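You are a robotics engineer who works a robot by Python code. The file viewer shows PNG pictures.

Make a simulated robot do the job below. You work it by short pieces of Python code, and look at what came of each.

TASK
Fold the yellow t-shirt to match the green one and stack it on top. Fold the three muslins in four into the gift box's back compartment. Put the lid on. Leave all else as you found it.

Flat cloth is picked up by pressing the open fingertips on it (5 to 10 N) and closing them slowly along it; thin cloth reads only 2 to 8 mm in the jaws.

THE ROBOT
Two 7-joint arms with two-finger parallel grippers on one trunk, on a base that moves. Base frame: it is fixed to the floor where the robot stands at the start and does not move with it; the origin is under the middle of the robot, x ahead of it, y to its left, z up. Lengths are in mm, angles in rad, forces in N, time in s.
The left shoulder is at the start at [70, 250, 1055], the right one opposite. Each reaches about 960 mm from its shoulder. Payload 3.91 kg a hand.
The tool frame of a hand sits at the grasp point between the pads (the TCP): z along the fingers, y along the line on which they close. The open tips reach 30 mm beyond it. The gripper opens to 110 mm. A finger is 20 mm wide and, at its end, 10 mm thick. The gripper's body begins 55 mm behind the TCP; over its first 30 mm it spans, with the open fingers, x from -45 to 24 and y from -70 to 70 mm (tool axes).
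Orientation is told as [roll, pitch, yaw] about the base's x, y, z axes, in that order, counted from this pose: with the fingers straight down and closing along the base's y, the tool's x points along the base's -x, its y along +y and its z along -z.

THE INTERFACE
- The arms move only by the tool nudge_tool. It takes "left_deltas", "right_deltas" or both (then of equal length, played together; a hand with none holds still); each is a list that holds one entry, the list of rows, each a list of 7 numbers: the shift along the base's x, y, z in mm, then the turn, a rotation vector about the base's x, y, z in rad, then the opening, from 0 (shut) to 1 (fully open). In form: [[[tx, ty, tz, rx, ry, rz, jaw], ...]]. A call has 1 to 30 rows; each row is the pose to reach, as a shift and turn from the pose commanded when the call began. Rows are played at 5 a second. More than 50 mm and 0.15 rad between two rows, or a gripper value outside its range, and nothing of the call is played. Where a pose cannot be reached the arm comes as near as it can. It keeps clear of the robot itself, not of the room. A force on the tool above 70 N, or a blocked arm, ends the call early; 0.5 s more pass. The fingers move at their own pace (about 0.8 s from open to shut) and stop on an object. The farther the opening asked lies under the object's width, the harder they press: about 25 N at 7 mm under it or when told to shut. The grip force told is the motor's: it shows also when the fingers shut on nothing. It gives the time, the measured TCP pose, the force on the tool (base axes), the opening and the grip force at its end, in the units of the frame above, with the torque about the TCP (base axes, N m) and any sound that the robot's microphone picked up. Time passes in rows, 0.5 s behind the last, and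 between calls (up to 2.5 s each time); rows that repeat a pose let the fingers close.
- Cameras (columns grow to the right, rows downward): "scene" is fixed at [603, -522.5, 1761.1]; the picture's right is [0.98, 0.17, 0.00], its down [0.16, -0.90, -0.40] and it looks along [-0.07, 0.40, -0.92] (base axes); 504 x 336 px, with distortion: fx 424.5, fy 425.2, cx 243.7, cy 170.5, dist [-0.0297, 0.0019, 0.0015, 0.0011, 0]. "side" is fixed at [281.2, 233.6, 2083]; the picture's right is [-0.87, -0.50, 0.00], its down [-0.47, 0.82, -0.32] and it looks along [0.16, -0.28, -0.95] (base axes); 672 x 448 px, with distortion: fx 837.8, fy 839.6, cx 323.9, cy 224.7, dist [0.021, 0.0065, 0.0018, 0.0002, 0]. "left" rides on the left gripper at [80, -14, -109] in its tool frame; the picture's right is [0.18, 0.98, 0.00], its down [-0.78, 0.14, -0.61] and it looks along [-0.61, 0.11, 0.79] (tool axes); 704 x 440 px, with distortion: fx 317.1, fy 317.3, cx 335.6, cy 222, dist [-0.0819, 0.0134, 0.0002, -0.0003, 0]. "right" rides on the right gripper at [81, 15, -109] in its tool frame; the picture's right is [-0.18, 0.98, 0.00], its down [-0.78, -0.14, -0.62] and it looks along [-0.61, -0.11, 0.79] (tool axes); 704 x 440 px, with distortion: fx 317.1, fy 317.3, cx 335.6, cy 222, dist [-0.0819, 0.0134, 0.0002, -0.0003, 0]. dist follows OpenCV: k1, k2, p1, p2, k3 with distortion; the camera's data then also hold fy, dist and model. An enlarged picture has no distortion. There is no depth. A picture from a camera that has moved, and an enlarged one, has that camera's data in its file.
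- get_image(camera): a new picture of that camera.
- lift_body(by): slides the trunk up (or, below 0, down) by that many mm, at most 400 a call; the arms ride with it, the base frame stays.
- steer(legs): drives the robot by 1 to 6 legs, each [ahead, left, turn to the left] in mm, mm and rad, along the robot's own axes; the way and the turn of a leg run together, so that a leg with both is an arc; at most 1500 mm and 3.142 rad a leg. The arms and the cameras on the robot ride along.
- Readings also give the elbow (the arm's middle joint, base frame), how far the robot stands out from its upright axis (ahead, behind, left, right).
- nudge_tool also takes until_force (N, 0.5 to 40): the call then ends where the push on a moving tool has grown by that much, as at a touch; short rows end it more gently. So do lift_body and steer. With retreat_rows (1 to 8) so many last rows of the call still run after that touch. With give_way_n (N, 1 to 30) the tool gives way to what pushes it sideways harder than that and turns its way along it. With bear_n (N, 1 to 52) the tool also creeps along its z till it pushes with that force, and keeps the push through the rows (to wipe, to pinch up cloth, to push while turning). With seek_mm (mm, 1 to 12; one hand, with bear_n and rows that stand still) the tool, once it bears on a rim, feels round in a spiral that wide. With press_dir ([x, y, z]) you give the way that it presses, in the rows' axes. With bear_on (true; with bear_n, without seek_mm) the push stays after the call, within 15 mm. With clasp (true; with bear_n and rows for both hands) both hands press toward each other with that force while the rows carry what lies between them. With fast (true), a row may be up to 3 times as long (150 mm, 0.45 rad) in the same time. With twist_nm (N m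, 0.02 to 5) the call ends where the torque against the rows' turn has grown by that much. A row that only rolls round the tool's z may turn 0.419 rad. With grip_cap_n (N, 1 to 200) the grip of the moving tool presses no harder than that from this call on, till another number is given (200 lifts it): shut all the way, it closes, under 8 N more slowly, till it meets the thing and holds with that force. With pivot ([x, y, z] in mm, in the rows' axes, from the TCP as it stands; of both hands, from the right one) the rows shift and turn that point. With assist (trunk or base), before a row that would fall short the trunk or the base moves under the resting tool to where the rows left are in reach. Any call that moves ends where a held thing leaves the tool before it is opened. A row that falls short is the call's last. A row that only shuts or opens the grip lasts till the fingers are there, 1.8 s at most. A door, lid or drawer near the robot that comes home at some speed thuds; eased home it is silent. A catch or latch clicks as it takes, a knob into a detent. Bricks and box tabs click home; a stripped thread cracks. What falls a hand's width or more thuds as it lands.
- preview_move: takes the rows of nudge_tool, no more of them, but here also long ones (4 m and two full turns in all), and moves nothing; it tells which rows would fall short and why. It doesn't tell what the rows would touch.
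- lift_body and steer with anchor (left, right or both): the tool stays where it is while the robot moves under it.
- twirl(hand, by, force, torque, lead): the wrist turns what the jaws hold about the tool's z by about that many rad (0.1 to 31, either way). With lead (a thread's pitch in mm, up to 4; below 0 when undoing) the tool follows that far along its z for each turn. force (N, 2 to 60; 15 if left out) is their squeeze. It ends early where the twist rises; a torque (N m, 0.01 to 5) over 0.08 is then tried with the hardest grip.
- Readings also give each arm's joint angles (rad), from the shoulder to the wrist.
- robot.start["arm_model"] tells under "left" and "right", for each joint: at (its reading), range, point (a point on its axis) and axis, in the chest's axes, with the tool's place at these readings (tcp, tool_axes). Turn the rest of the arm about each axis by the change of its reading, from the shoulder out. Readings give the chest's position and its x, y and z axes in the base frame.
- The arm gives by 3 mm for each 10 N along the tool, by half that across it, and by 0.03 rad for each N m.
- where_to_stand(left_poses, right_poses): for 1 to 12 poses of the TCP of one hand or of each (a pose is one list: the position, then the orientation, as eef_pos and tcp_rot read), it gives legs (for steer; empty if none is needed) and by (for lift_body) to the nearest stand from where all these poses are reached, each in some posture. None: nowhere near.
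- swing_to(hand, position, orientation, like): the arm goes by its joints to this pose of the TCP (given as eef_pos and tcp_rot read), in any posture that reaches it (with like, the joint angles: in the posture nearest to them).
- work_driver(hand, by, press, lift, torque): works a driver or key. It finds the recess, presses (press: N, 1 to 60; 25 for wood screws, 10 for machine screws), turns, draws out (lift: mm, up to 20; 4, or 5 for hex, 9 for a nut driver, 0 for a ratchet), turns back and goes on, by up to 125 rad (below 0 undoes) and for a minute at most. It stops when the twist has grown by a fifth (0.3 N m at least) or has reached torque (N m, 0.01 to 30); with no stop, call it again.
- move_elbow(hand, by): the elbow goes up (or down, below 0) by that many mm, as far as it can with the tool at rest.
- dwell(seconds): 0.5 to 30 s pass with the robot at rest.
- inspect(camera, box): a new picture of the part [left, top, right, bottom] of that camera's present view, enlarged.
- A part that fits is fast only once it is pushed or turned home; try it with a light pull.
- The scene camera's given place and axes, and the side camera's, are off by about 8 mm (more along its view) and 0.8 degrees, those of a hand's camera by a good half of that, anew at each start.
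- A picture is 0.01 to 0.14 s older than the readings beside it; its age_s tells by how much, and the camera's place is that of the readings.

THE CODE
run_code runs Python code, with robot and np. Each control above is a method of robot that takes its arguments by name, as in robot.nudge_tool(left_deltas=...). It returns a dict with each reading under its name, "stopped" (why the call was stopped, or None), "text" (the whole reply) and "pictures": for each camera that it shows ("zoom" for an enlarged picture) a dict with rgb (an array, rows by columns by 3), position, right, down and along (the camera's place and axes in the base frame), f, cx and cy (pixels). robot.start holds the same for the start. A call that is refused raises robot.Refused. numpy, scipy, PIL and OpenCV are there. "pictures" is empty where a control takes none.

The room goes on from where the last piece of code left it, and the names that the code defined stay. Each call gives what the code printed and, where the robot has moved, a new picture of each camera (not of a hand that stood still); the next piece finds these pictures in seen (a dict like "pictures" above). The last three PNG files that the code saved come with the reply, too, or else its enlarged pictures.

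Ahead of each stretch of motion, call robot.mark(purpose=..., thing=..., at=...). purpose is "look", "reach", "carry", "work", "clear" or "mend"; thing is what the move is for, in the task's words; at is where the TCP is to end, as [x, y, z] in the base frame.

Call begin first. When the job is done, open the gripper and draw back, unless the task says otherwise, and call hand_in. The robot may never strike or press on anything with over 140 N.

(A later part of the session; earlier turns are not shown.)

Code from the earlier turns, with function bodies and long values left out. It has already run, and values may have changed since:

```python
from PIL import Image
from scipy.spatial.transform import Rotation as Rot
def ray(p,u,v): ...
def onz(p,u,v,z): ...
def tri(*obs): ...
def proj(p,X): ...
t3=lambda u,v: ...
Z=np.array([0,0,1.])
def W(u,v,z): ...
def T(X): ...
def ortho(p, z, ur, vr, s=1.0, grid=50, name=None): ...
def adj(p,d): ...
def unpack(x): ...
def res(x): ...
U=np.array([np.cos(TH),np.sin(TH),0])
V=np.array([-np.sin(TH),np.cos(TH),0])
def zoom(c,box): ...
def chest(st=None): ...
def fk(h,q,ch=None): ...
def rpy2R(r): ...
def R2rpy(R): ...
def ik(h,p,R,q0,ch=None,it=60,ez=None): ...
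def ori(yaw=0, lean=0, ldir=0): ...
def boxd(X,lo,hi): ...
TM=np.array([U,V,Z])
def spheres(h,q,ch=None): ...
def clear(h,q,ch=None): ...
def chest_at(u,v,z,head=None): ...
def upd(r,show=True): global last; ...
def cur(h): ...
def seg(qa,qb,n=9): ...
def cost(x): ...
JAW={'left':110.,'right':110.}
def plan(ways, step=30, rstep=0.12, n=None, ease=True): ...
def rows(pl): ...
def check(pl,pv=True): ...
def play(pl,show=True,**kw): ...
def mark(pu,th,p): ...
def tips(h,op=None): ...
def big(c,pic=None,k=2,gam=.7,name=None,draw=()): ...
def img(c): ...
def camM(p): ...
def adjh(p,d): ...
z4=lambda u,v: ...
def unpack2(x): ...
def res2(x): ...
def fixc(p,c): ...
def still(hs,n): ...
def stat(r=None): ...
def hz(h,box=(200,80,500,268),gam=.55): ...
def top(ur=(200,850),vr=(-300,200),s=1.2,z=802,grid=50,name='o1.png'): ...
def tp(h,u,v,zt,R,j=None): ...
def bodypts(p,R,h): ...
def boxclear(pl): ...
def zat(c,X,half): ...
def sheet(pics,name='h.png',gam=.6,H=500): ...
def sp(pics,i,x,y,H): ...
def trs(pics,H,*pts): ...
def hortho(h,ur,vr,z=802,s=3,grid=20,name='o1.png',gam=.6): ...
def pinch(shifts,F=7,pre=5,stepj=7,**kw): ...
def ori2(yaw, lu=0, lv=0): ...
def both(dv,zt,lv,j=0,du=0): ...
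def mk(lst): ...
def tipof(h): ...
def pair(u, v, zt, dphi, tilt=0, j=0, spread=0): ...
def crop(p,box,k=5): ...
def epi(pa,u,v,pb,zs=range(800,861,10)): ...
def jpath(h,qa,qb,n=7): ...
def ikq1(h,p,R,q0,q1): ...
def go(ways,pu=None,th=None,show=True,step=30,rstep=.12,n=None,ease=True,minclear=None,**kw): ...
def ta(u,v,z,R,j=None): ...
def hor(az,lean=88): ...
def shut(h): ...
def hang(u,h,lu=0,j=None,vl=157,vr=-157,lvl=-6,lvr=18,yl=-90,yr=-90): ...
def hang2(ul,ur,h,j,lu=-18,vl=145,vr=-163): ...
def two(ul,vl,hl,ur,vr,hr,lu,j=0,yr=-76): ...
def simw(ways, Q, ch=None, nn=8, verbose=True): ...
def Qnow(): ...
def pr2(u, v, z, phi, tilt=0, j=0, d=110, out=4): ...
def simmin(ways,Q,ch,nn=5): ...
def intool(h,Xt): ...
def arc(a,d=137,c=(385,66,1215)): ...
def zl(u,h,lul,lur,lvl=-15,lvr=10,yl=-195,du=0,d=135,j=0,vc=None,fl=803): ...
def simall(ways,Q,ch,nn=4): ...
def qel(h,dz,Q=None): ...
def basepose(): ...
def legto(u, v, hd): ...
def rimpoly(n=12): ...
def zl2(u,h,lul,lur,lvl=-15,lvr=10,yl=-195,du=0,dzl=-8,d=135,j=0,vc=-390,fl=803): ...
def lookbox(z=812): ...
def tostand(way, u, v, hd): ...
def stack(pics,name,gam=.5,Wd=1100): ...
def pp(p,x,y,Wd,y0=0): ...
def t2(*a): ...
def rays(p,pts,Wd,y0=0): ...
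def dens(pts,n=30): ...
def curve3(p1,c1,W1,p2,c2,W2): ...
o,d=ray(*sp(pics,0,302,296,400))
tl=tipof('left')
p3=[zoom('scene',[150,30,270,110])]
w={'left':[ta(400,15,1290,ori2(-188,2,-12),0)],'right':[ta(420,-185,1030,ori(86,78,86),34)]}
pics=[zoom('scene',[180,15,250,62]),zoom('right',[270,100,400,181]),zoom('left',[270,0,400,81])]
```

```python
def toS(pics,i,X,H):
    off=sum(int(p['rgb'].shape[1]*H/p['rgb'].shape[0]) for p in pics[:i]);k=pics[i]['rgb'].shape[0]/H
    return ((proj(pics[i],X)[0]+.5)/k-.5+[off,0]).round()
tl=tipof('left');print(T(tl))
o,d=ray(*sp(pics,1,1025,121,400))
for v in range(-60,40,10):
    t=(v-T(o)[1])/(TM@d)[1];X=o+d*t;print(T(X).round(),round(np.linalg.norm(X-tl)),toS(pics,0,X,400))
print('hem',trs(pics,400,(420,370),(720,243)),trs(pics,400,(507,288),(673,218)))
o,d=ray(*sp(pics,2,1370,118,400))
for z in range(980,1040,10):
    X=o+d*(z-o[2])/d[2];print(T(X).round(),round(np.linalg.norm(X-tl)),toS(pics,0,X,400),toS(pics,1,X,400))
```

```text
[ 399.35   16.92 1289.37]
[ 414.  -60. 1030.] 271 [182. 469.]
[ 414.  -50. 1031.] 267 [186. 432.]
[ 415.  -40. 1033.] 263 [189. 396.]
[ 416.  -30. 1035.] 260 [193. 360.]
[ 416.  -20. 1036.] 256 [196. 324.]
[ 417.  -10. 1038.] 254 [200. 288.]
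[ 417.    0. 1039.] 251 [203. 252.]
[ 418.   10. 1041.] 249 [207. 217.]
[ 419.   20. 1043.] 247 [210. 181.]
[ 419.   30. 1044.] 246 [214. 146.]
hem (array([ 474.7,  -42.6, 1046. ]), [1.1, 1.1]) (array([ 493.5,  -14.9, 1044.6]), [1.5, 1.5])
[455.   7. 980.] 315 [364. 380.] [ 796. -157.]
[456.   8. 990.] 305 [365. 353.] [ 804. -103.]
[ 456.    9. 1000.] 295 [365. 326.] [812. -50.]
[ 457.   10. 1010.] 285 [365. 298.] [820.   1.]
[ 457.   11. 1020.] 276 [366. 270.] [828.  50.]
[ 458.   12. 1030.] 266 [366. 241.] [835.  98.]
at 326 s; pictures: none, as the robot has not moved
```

```python
o,d=ray(*sp(pics,1,1025,121,400));Bp=tri((pics[0],*sp(pics,0,202,288,400)[1:]),sp(pics,1,1025,121,400))[0];print(T(Bp))
rel=Bp-tl;Rz=Rot.from_euler('z',-27,degrees=True).as_matrix()
LT=W(398,10,1335);B2=LT+Rz@rel;print(T(B2))
Rg=ori(120,118,120);tipg=B2+Z*20-Rg[:,2]*0+ (np.cos(np.radians(303))*U+np.sin(np.radians(303))*V)*6
pre=tipg-Rg[:,2]*30-Z*45
print(T(tipg),T(pre))
w={'left':[ta(398,12,1315,ori2(-202,0,-14),0),ta(398,10,1335,ori2(-215,-2,-16),0)],'right':[ta(440,-110,1025,ori(103,98,103),34),(pre-30*Rg[:,2],Rg,32)]}
pl=plan(w,step=30);t=check(pl);boxclear(pl)
simw({'left':w['left']+[w['left'][-1]],'right':w['right']+[(tipg-30*Rg[:,2],Rg,30)]},Qnow());
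```

```text
[ 417.07   -9.97 1037.79]
[ 401.58  -22.   1083.43]
[ 404.85  -27.03 1103.43] [ 418.09  -49.97 1044.34]
 chk left 9 rows {'shelf': 204, 'wall': 312, 'box': 479, 'table': 331, 'lid': 189} err 0.0 q [ 2.11  0.6  -1.2   1.59  2.26 -1.92 -2.44]
 chk right 9 rows {'shelf': 116, 'wall': 254, 'box': -61, 'table': 8, 'lid': 148} err 0.1 q [ 0.76  0.39 -0.95  1.62  2.84 -1.14 -1.56]
 arms apart 359
 pv: every row is in reach
 body left box 565.2 table 558.1
 body right box 30.2 table 79.1
0 l [211, 312, 479, 331, 193] e 0 elb [ 290.  357. 1328.] q [ 2.13  0.62 -1.26  1.65  2.24 -1.88 -2.22] apart 359
0 r [131, 281, 25, 77, 180] e 0 elb [ 259. -609.  948.] q [ 0.87  0.71 -1.04  1.83  2.7  -0.85 -1.49] apart 359
1 l [203, 312, 479, 331, 189] e 0 elb [ 298.  348. 1326.] q [ 2.11  0.6  -1.2   1.59  2.26 -1.92 -2.44] apart 359
1 r [115, 254, -61, 8, 148] e 0 elb [ 279. -497.  878.] q [ 0.76  0.39 -0.95  1.62  2.84 -1.14 -1.56] apart 359
2 l [203, 314, 479, 331, 189] e 0 elb [ 298.  348. 1326.] q [ 2.11  0.6  -1.2   1.59  2.26 -1.92 -2.44] apart 349
2 r [60, 256, -60, 9, 88] e 0 elb [ 299. -487.  894.] q [ 0.82  0.36 -0.95  1.71  2.84 -1.   -1.48] apart 349
at 326 s; pictures: scene, side
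```

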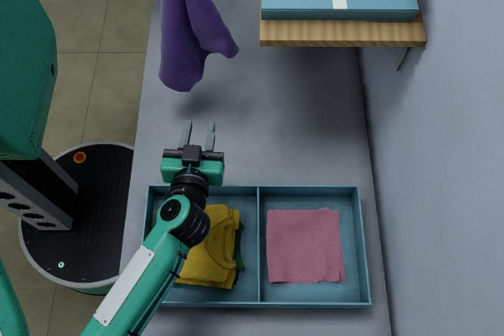

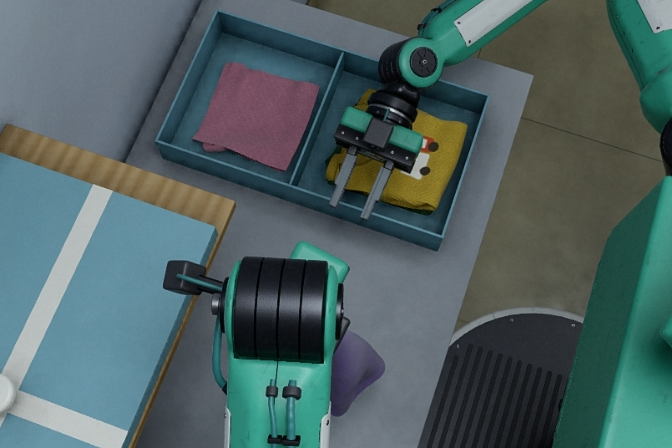

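```python
Q0=Qnow()
def waysB(dz,az=115,pit=22,yl=-218,lz=1300):
    Rz=Rot.from_euler('z',yl+188,degrees=True).as_matrix();LT=W(398,10,lz+dz);B2=LT+Rz@rel
    Rg=ori(az,90+pit,az);tipg=B2+Z*14+Rg[:,2]*2
    pre=tipg-Rg[:,2]*30-Z*30
    L=[ta(398,12,1295+dz,ori2((yl-188)/2,0,-13),0),ta(398,10,lz+dz,ori2(yl,-2,-14),0)]
    return {'left':L+[L[-1]],'right':[ta(435,-110,1018+dz,ori((86+az)/2,(168+pit)/2,(86+az)/2),34),(pre-30*Rg[:,2],Rg,32),(tipg-30*Rg[:,2],Rg,30)]}
for dz in(80,160): print(dz,qel('right',dz))
print('elbow+140');simw(waysB(0),dict(Q0,right=qel('right',140)[0]))
cp,cR=chest()
print('trunk+110');simw(waysB(110),Q0,(cp+[0,0,110],cR));
```

```text
80 (array([ 1.57,  1.11, -1.77,  2.16,  2.84, -0.43, -1.52]), np.float64(17.93016960063805), array([ 209., -710., 1140.]))
160 (array([ 1.97,  1.01, -2.25,  2.12,  2.84, -0.48, -2.02]), np.float64(239.21744558403023), array([ 225., -692., 1219.]))
elbow+140
0 l [205, 313, 479, 331, 183] e 0 elb [ 292.  362. 1320.] q [ 2.11  0.64 -1.27  1.7   2.22 -1.86 -2.23] apart 359
0 r [135, 294, 24, 95, 184] e 0 elb [ 266. -632.  993.] q [ 1.01  0.79 -1.24  1.88  2.84 -0.73 -1.61] apart 359
1 l [192, 313, 479, 331, 180] e 0 elb [ 301.  356. 1311.] q [ 2.07  0.62 -1.22  1.67  2.23 -1.89 -2.48] apart 359
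1 r [125, 273, -39, 27, 162] e 0 elb [ 280. -528.  897.] q [ 0.8   0.47 -1.06  1.69  2.84 -1.01 -1.64] apart 359
2 l [192, 316, 479, 331, 180] e 0 elb [ 301.  356. 1311.] q [ 2.07  0.62 -1.22  1.67  2.23 -1.89 -2.48] apart 344
2 r [91, 274, -39, 28, 119] e 0 elb [ 297. -516.  908.] q [ 0.85  0.44 -1.06  1.75  2.84 -0.9  -1.58] apart 344
trunk+110
0 l [275, 313, 541, 429, 253] e 0 elb [ 292.  362. 1430.] q [ 2.11  0.64 -1.27  1.7   2.22 -1.86 -2.23] apart 359
0 r [80, 294, 134, 195, 130] e 0 elb [ 254. -620. 1066.] q [ 0.88  0.75 -1.06  1.88  2.65 -0.78 -1.46] apart 359
1 l [262, 313, 541, 429, 240] e 0 elb [ 301.  356. 1421.] q [ 2.07  0.62 -1.22  1.67  2.23 -1.89 -2.48] apart 359
1 r [25, 273, 59, 129, 68] e 0 elb [ 275. -523.  999.] q [ 0.77  0.46 -1.02  1.69  2.8  -1.02 -1.61] apart 359
2 l [262, 316, 541, 429, 240] e 0 elb [ 301.  356. 1421.] q [ 2.07  0.62 -1.22  1.67  2.23 -1.89 -2.48] apart 344
2 r [14, 274, 60, 130, 35] e 0 elb [ 292. -512. 1011.] q [ 0.83  0.43 -1.03  1.75  2.8  -0.91 -1.55] apart 344
at 326 s; pictures: none, as the robot has not moved
```

```python
print('D',[ (T(X).round(),round(np.linalg.norm(X-tl))) for X in [onz(img('scene'),191,91,z) for z in(880,900,920)]])
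Rv=ta(405,-215,1020,ori(80,55,80),40)
w={'left':[ta(400,150,1275,ori2(-145,4,-12),0),ta(400,290,1225,ori2(-104,6,-10),0),ta(400,300,1170,ori2(-100,6,-8),0),ta(400,235,1095,ori2(-100,4,-3),0),ta(400,95,955,ori2(-100,2,5),0),ta(400,-10,850,ori2(-100,0,10),0),ta(400,-45,818,ori2(-100,0,12),0)],
   'right':[ta(415,-195,1028,ori(84,70,84),36),ta(408,-210,1022,ori(81,60,81),38),Rv,Rv,Rv,Rv,Rv]}
pl=plan(w,step=34);t=check(pl)
```

```text
D [(array([373., -10., 880.]), 411), (array([377., -23., 900.]), 392), (array([380., -37., 920.]), 374)]
 chk left 32 rows {'shelf': 61, 'wall': 315, 'box': 137, 'table': 93, 'lid': 65} err 0.0 q [ 1.63  0.35 -1.94  1.95  1.5  -1.44 -0.14]
 chk right 32 rows {'shelf': 183, 'wall': 335, 'box': 81, 'table': 152, 'lid': 234} err 0.0 q [ 1.5   1.15 -1.48  2.27  1.91 -0.7  -0.43]
 arms apart 133
 pv: every row is in reach
at 326 s; pictures: scene, side
```

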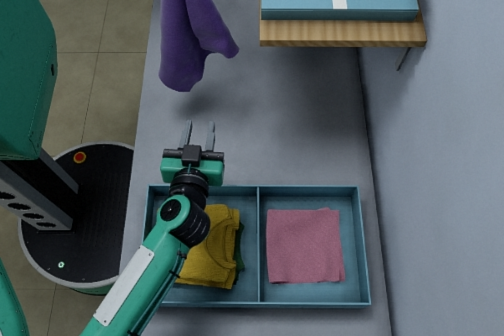

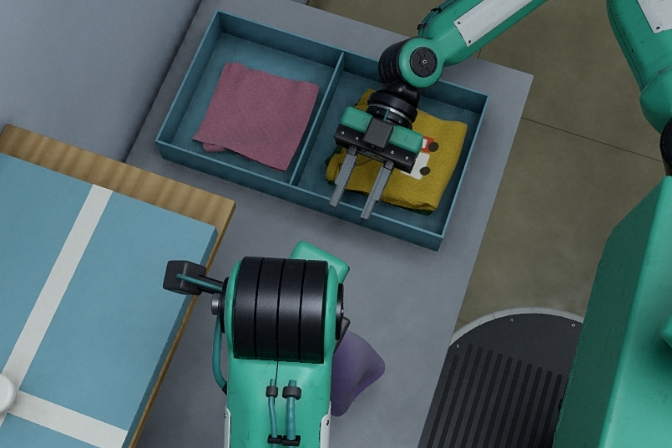

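```python
Rv=ta(410,-240,1025,ori(78,54,78),40)
w={'left':[ta(400,150,1275,ori2(-145,4,-12),0),ta(400,285,1235,ori2(-104,6,-10),0),ta(400,295,1180,ori2(-100,6,-8),0),ta(400,225,1095,ori2(-100,4,-3),0),ta(400,85,955,ori2(-100,2,4),0),ta(400,-25,850,ori2(-100,0,7),0),ta(400,-60,818,ori2(-100,0,8),0)],
   'right':[ta(415,-205,1028,ori(84,70,84),36),ta(411,-232,1026,ori(80,58,80),38),Rv,Rv,Rv,Rv,Rv]}
r=go(w,'carry','purple muslin',step=37)
top((260,540),(-100,380),1.9,806,20,name='o1.png')
hortho('left',(280,520),(-100,100),808,3.5,20,name='o2.png',gam=.5);
```

```text
chk left 31 rows {'shelf': 61, 'wall': 315, 'box': 130, 'table': 96, 'lid': 65} err 0.0 q [ 1.63  0.35 -1.93  1.95  1.5  -1.38 -0.14]
 chk right 31 rows {'shelf': 183, 'wall': 335, 'box': 81, 'table': 152, 'lid': 235} err 0.0 q [ 1.48  1.2  -1.44  2.26  1.94 -0.74 -0.45]
 arms apart 155
 pv: every row is in reach
L uvz [400.8 -65.4 848.3] z [-0.01  0.14 -0.99] x [0.17 0.98 0.13] F [ 0.   0.1 -0.3] op 2.3 g 25.1 
   q [ 1.62  0.35 -1.92  1.96  1.5  -1.38 -0.14] elb [ 391.  260. 1159.] [66, 349, 130, 99, 71]
R uvz [ 405.3 -265.  1042.8] z [ 0.17  0.79 -0.59] x [-0.13 -0.57 -0.81] F [-0.7  0.  -0.1] op 40.3 g 0.1 
   q [ 1.5   1.21 -1.46  2.27  1.94 -0.74 -0.45] elb [ 173. -728. 1137.] [212, 355, 147, 218, 262]
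chest [ -56. -113. 1145.] t 334.2
at 334 s; pictures: scene, right, left, side, o1.png, o2.png
```

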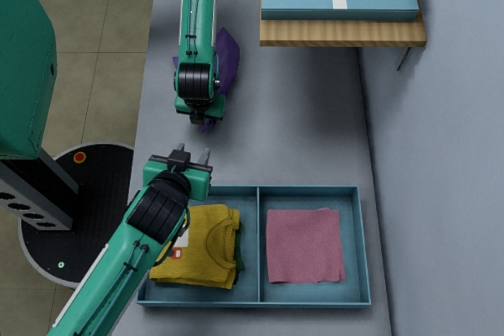

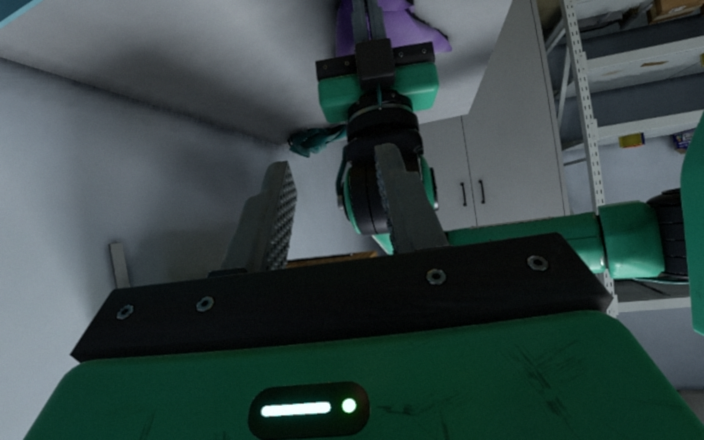

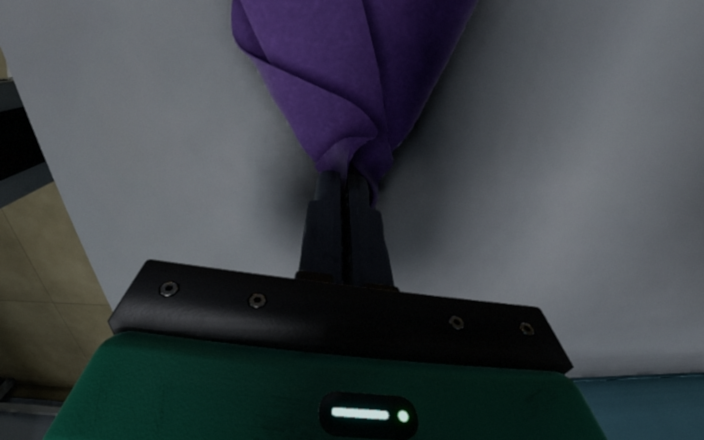

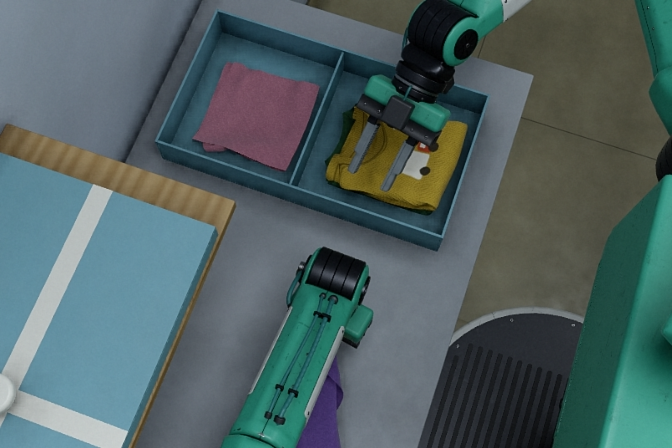

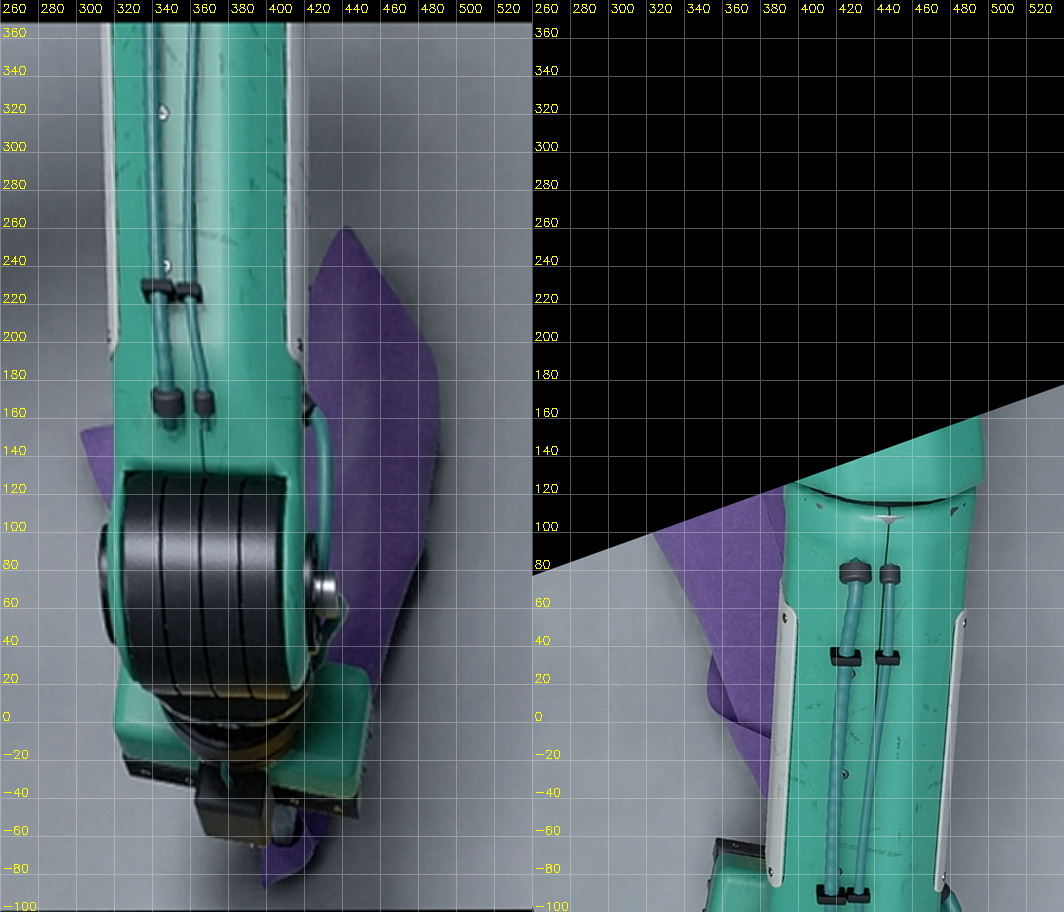

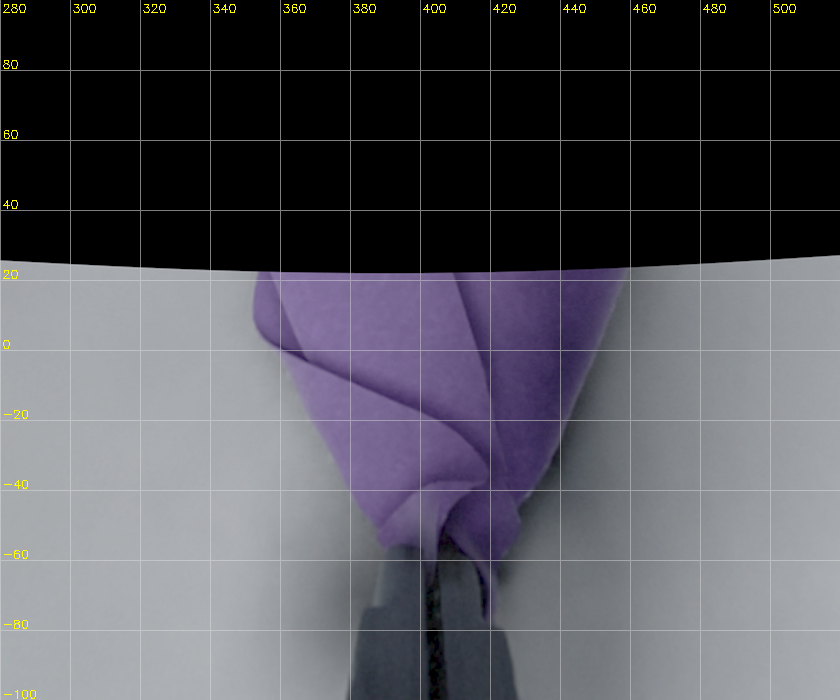

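```python
pL,RL=cur('left')
w={'left':[(pL-V*4,RL,14),(pL-V*10,RL,34),ta(400,-74,850,ori2(-104,0,6),42),ta(392,-10,890,ori2(-140,0,3),44),ta(378,50,895,ori2(-172,0,0),44)]}
r=go(w,'reach','purple muslin',step=30,rstep=.13)
hortho('left',(260,540),(-140,340),806,2.6,20,name='o1.png',gam=.5);
top((260,540),(-140,380),1.9,806,20,name='o2.png')
```

```text
chk left 13 rows {'shelf': 64, 'wall': 334, 'box': 123, 'table': 97, 'lid': 69} err 0.0 q [ 1.74  0.78 -1.86  2.22  1.57 -1.36 -1.58]
 arms apart 144
 pv: every row is in reach
L uvz [377.2  50.7 925. ] z [ 0.   -0.01 -1.  ] x [0.99 0.14 0.  ] F [-0.  -0.2 -0.1] op 42.6 g 0.1 
   q [ 1.74  0.79 -1.85  2.23  1.56 -1.37 -1.57] elb [ 302.  409. 1189.] [108, 339, 259, 181, 119]
R uvz [ 405.2 -264.2 1042.8] z [ 0.17  0.79 -0.59] x [-0.13 -0.57 -0.81] F [-0.8  0.2  0.1] op 40.3 g 0.0 
   q [ 1.5   1.21 -1.46  2.27  1.95 -0.74 -0.45] elb [ 173. -728. 1136.] [212, 356, 147, 218, 261]
chest [ -56. -112. 1145.] t 337.3
at 337 s; pictures: scene, left, side, o1.png, o2.png
```

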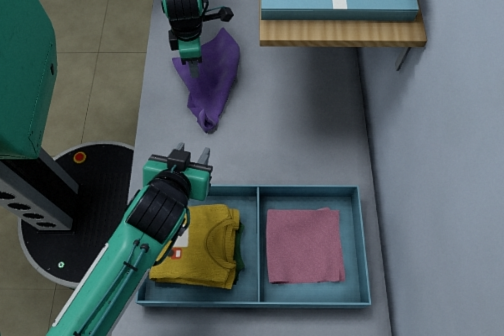

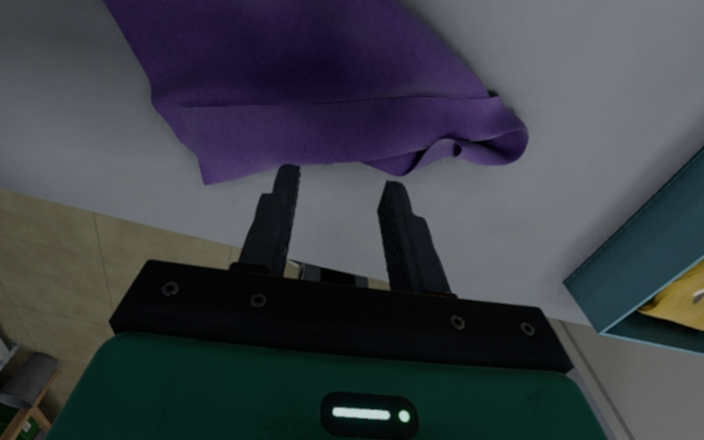

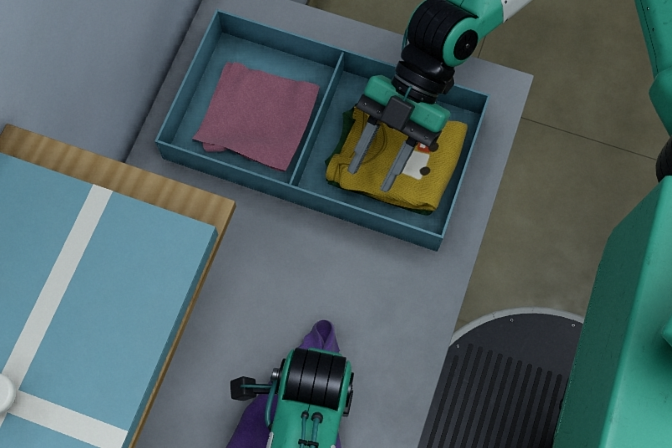

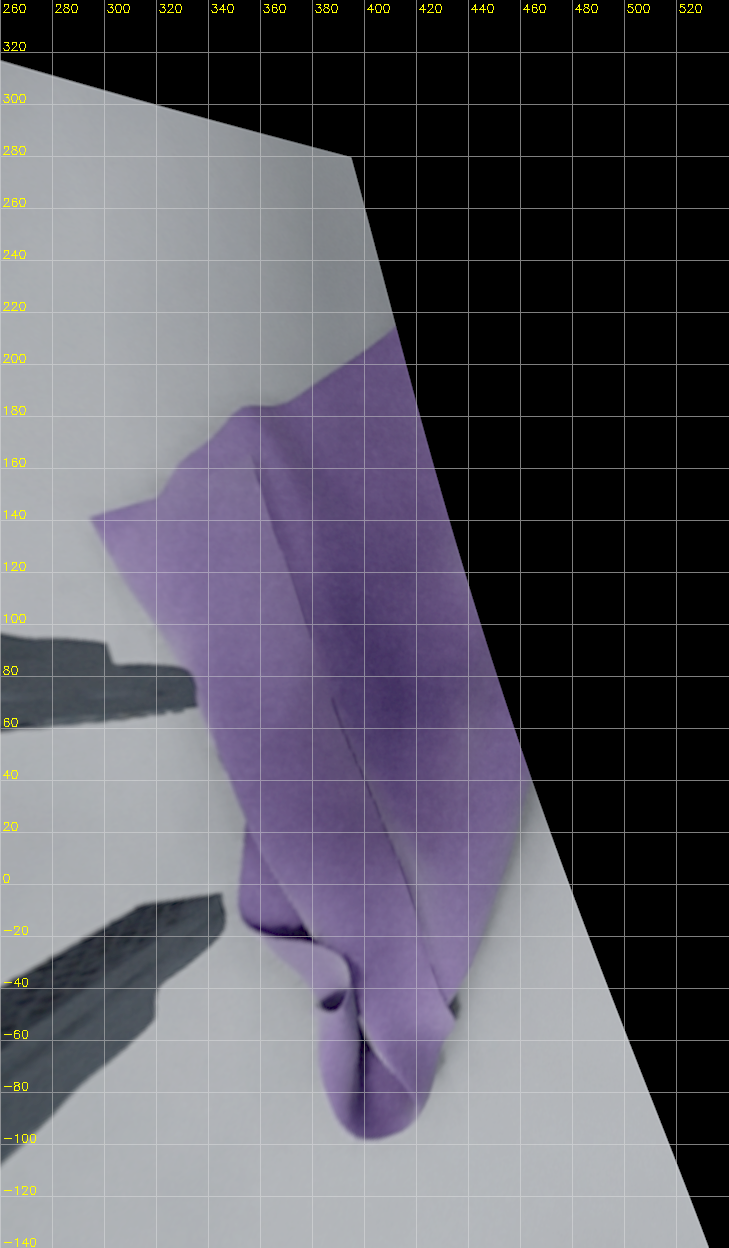

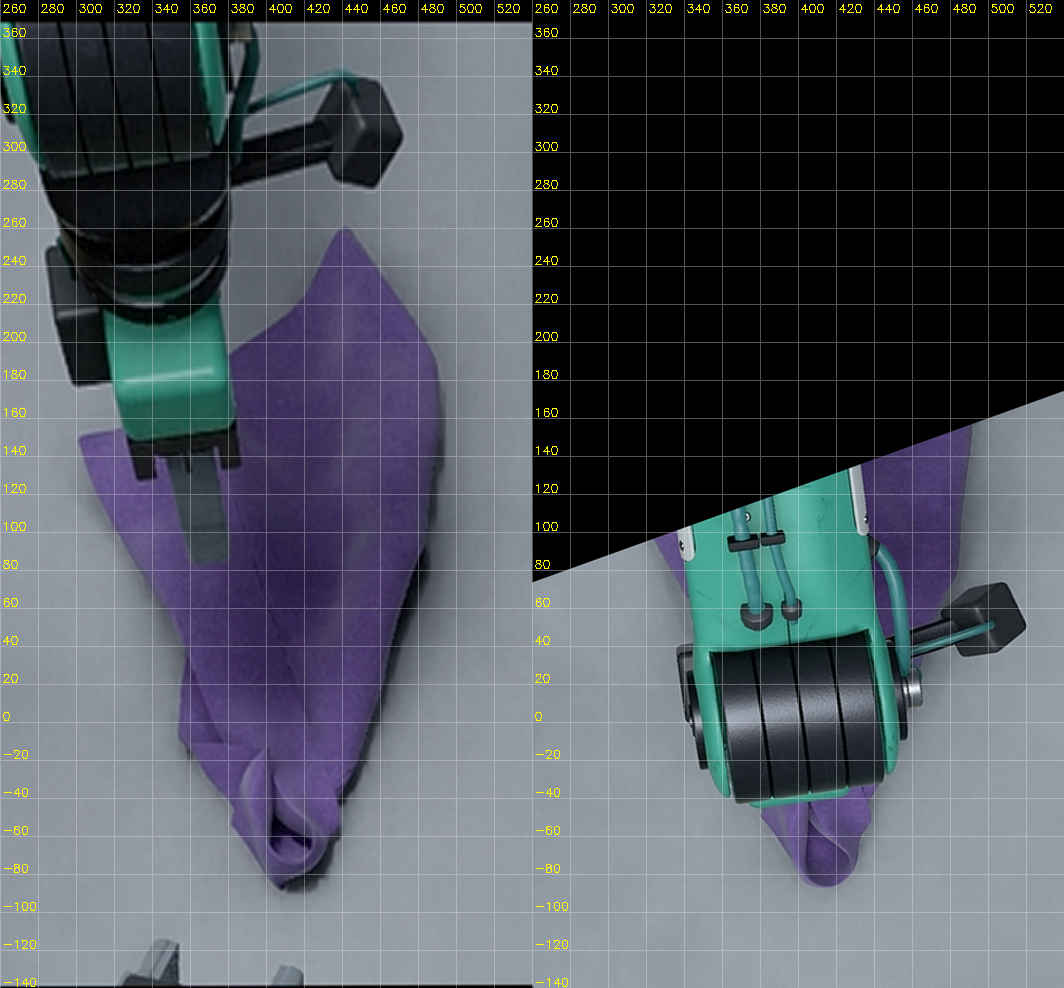

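```python
pics=[zoom('left',[125,70,285,170]),zoom('left',[410,80,550,168])];sheet(pics,H=560,gam=.42,name='o1.png')
p2=[zat('scene',W(410,-50,810),24),zat('side',W(410,-60,810),36)];sheet(p2,H=560,gam=.5,name='o2.png')
```

```text
at 337 s; pictures: o1.png, o2.png
```

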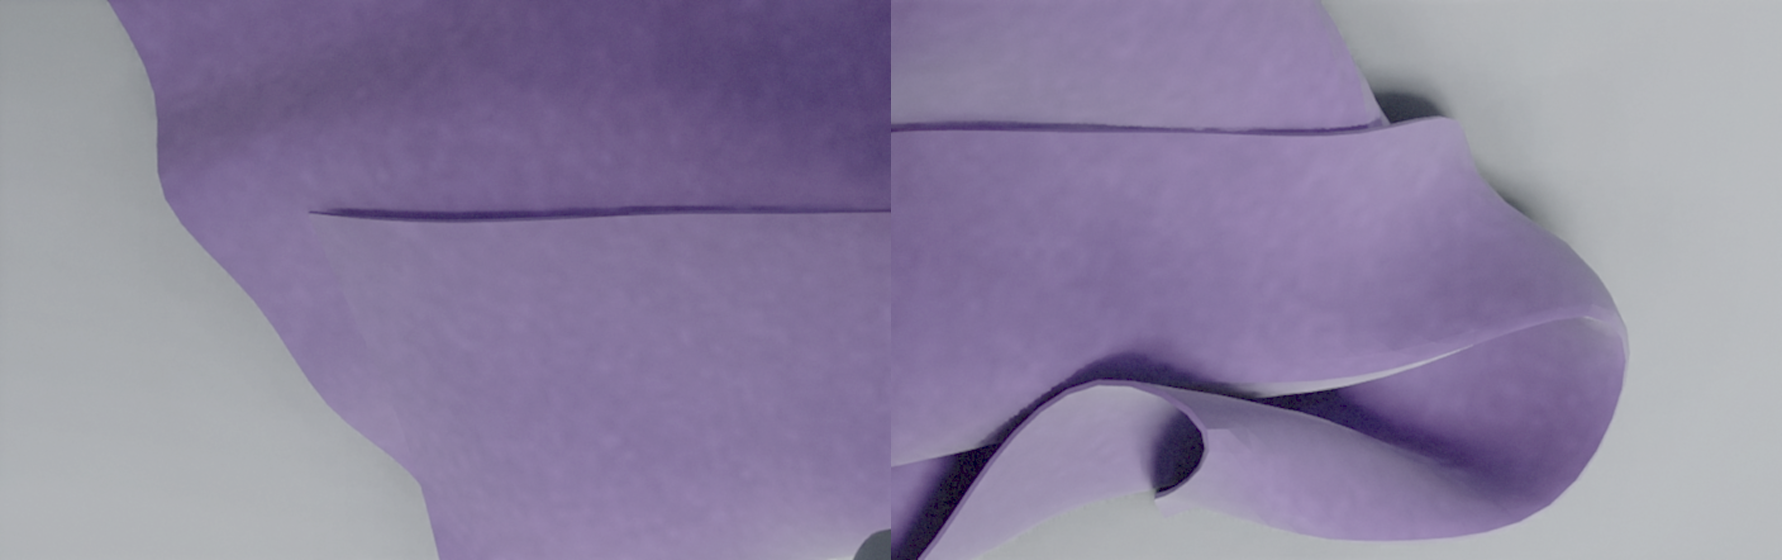

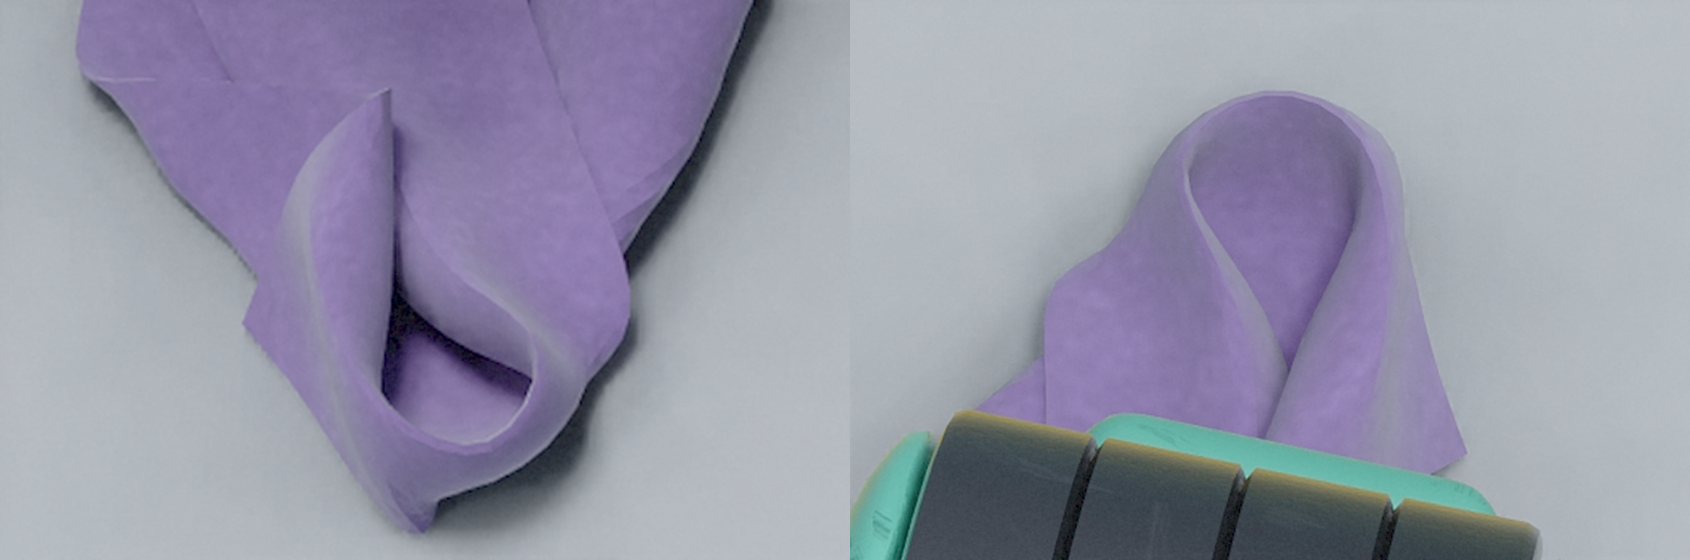

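```python
S=lambda x,y,z: T(onz(*sp(p2,0,x,y,560),z))
Lf=lambda i,x,y,z: T(onz(*sp(pics,i,x,y,560),z))
print('A',trs(p2,560,(245,325),(1466,453)),'bend',trs(p2,560,(628,300),(1048,300)),'rim',trs(p2,560,(460,443),(1280,93)))
print('bend2',t2(sp(p2,0,628,300,560),sp(pics,1,1448,118,560)))
Bq=Lf(0,308,212,806);print('B',Bq)
E=[Bq,Lf(0,600,211,805),Lf(0,885,211,805),Lf(1,895,130,808),Lf(1,1300,134,810),S(628,300,812),S(590,375,812),S(520,455,812),S(437,500,808),S(425,530,802),S(245,325,803)]
E=np.array(E);print(E.round());print(np.cumsum(np.linalg.norm(np.diff(E,axis=0),axis=1)).round())
pics3=[zat('scene',W(400,190,810),60),zoom('left',[90,0,390,188])];sheet(pics3,H=560,gam=.45,name='o1.png')
```

```text
A (array([380.3, -49.8, 799.1]), [0.7, 0.7]) bend (array([438.3, -49.2, 805.7]), [0.3, 0.3]) rim (array([416.8, -82.4, 822.1]), [0.5, 0.5])
bend2 (array([437. , -51.4, 809.8]), [2.0, 2.0])
B [356.53 165.02 806.  ]
[[357. 165. 806.]
 [368. 128. 805.]
 [380.  91. 805.]
 [414.   9. 808.]
 [428. -36. 810.]
 [439. -53. 812.]
 [434. -65. 812.]
 [424. -79. 812.]
 [412. -84. 808.]
 [410. -86. 802.]
 [382. -52. 803.]]
[ 39.  78. 167. 214. 234. 247. 264. 278. 285. 329.]
at 337 s; pictures: o1.png
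```

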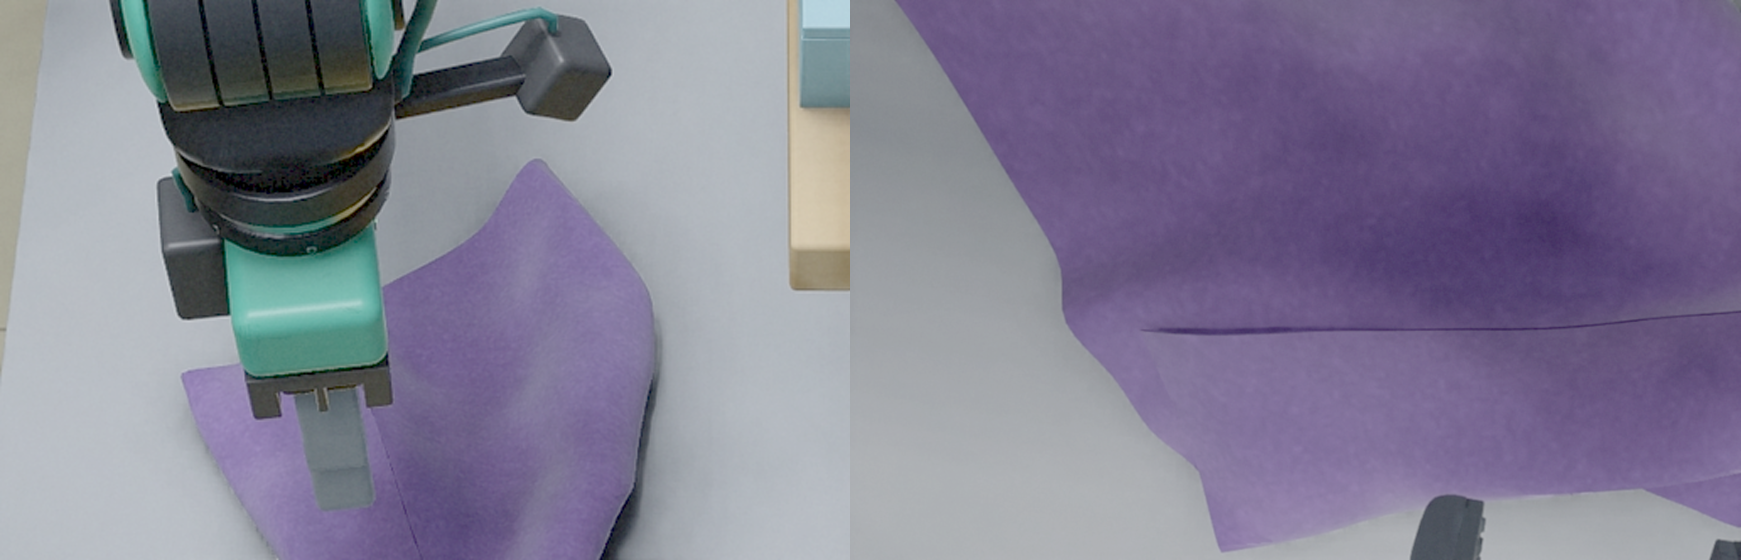

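```python
Rg=ori(-159.3,0,0)
w={'left':[tp('left',398,10,40,Rg,44),tp('left',400,6,12,Rg,44)]}
r=go(w,'reach','purple muslin',step=26)
hortho('left',(340,470),(-70,90),806,5,10,name='o1.png',gam=.45);
```

```text
chk left 5 rows {'shelf': 101, 'wall': 320, 'box': 184, 'table': 96, 'lid': 115} err 0.0 q [ 1.59  0.62 -1.92  2.07  1.42 -1.27 -1.31]
 arms apart 246
 pv: every row is in reach
L uvz [399.9   5.6 841.4] z [ 0.    0.01 -1.  ] x [0.93 0.36 0.  ] F [ 0.5  0.2 -0.2] op 42.6 g 0.1 
   q [ 1.59  0.61 -1.92  2.08  1.41 -1.28 -1.29] elb [ 347.  354. 1146.] [110, 323, 183, 98, 116]
R uvz [ 405.2 -264.3 1042.7] z [ 0.17  0.79 -0.59] x [-0.13 -0.57 -0.81] F [-1.2  0.1  0.4] op 40.3 g 0.0 
   q [ 1.5   1.21 -1.46  2.27  1.94 -0.73 -0.45] elb [ 172. -728. 1137.] [212, 355, 147, 218, 261]
chest [ -55. -112. 1147.] t 338.7
at 339 s; pictures: scene, left, side, o1.png
```

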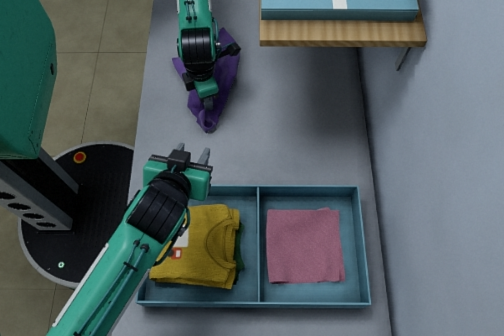

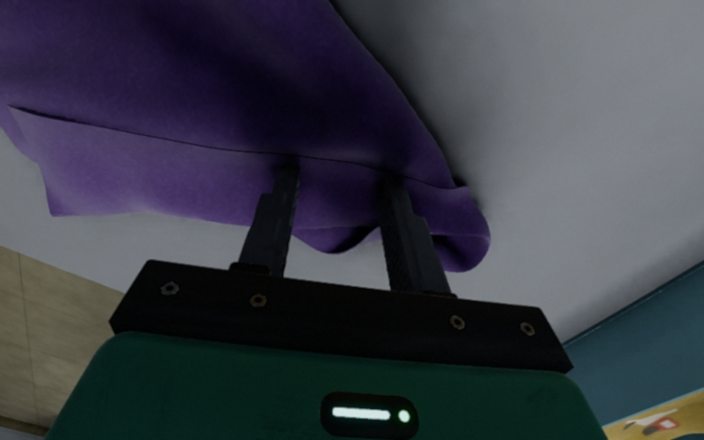

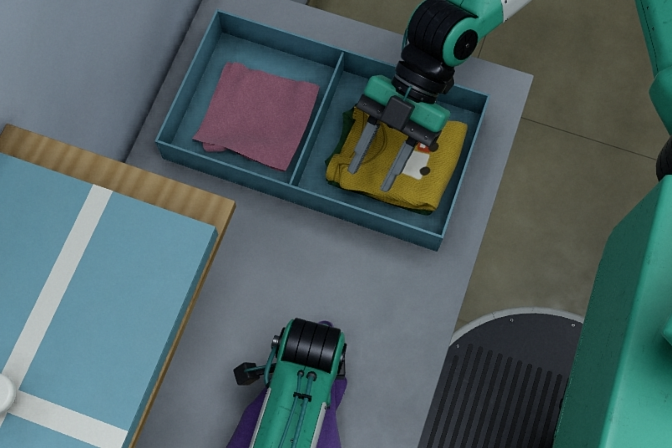

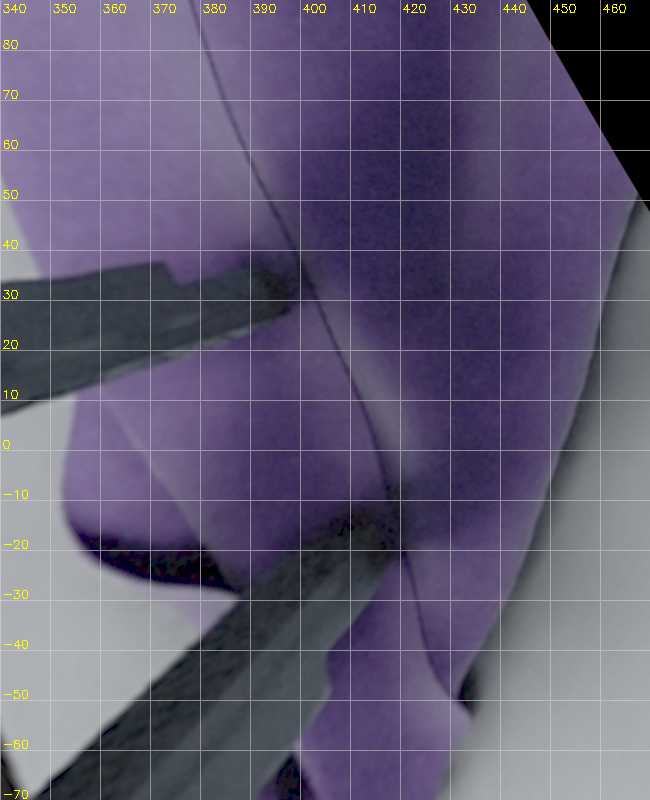

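```python
def pinch2(h,off=(0,0,0),F=7,pre=4,stepj=7):
    p,R=cur(h);p=p+np.array(off,float);j=JAW[h];n=int(max(2,round((j-14)/stepj)))
    js=list(np.linspace(j,14,n+1))+[0,0,0]
    return play({h:[(p,R,j)]*pre+[(p,R,x) for x in js]},bear_n=F)
mark('work','purple muslin',cur('left')[0]-[0,0,8])
r=pinch2('left',-3.5*cur('left')[1][:,0])
Image.fromarray(hz('left',(220,90,470,246),gam=.42)).save('o1.png')
```

```text
L uvz [397.1   3.8 831.9] z [ 0.  0. -1.] x [0.94 0.35 0.  ] F [-0.3  0.1  6.9] op 4.2 g 4.0 
   q [ 1.57  0.61 -1.93  2.08  1.38 -1.27 -1.28] elb [ 348.  353. 1139.] [111, 326, 180, 88, 117]
R uvz [ 405.1 -264.5 1042.9] z [ 0.16  0.79 -0.59] x [-0.12 -0.57 -0.81] F [-1.1  0.3 -0.1] op 40.3 g 0.1 
   q [ 1.5   1.21 -1.46  2.27  1.94 -0.73 -0.45] elb [ 174. -728. 1137.] [212, 356, 147, 218, 261]
chest [ -56. -112. 1147.] t 347.3
at 347 s; pictures: scene, left, side, o1.png
```

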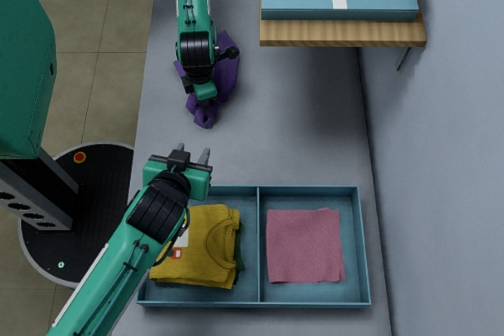

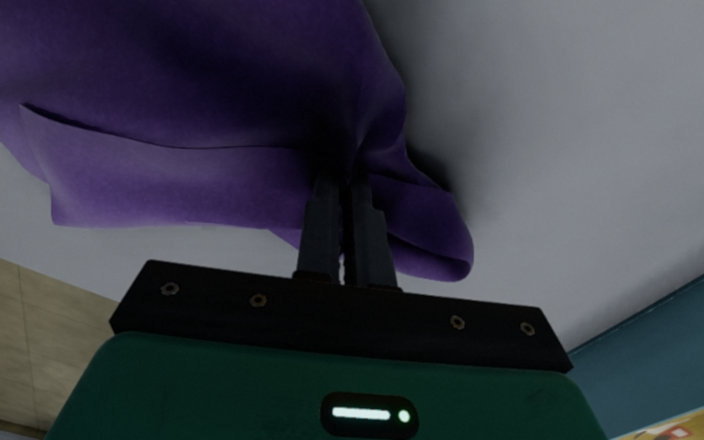

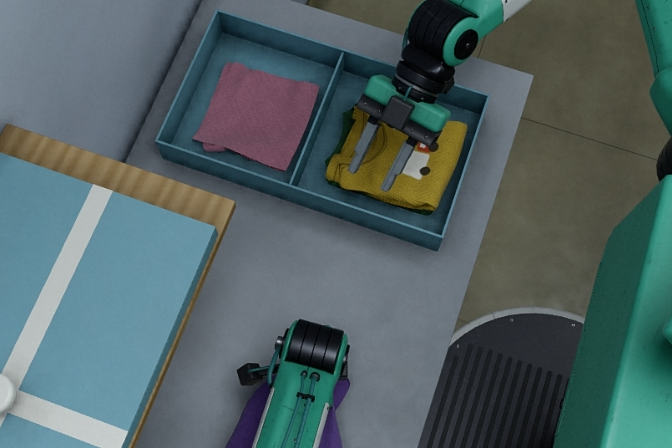

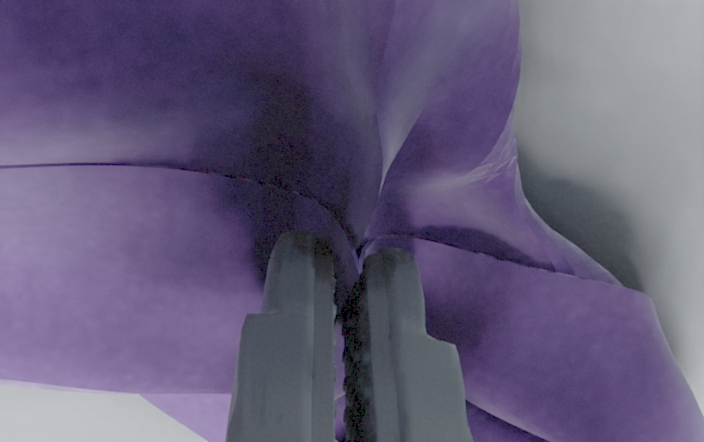

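```python
pL,RL=cur('left')
r=go({'left':[(pL+[0,0,25],RL,0),ta(393,12,880,ori(-166,0,0),0)]},'carry','purple muslin',step=22)
Image.fromarray(hz('left',(200,70,490,251),gam=.42)).save('o1.png')
```

```text
chk left 5 rows {'shelf': 95, 'wall': 322, 'box': 181, 'table': 96, 'lid': 108} err 0.0 q [ 1.69  0.66 -1.85  2.14  1.55 -1.35 -1.43]
 arms apart 240
 pv: every row is in reach
L uvz [392.8  12.6 907.7] z [-0.01  0.   -1.  ] x [ 0.97  0.24 -0.  ] F [-0.1  0.2  0. ] op 3.8 g 3.3 
   q [ 1.68  0.66 -1.83  2.15  1.54 -1.36 -1.42] elb [ 335.  370. 1178.] [98, 326, 215, 164, 111]
R uvz [ 405.4 -264.4 1042.8] z [ 0.17  0.79 -0.59] x [-0.13 -0.57 -0.81] F [-0.9  0.2  0.1] op 40.3 g 0.1 
   q [ 1.5   1.21 -1.46  2.27  1.94 -0.73 -0.45] elb [ 174. -728. 1137.] [211, 356, 148, 219, 261]
chest [ -56. -112. 1146.] t 348.8
at 349 s; pictures: scene, left, side, o1.png
```

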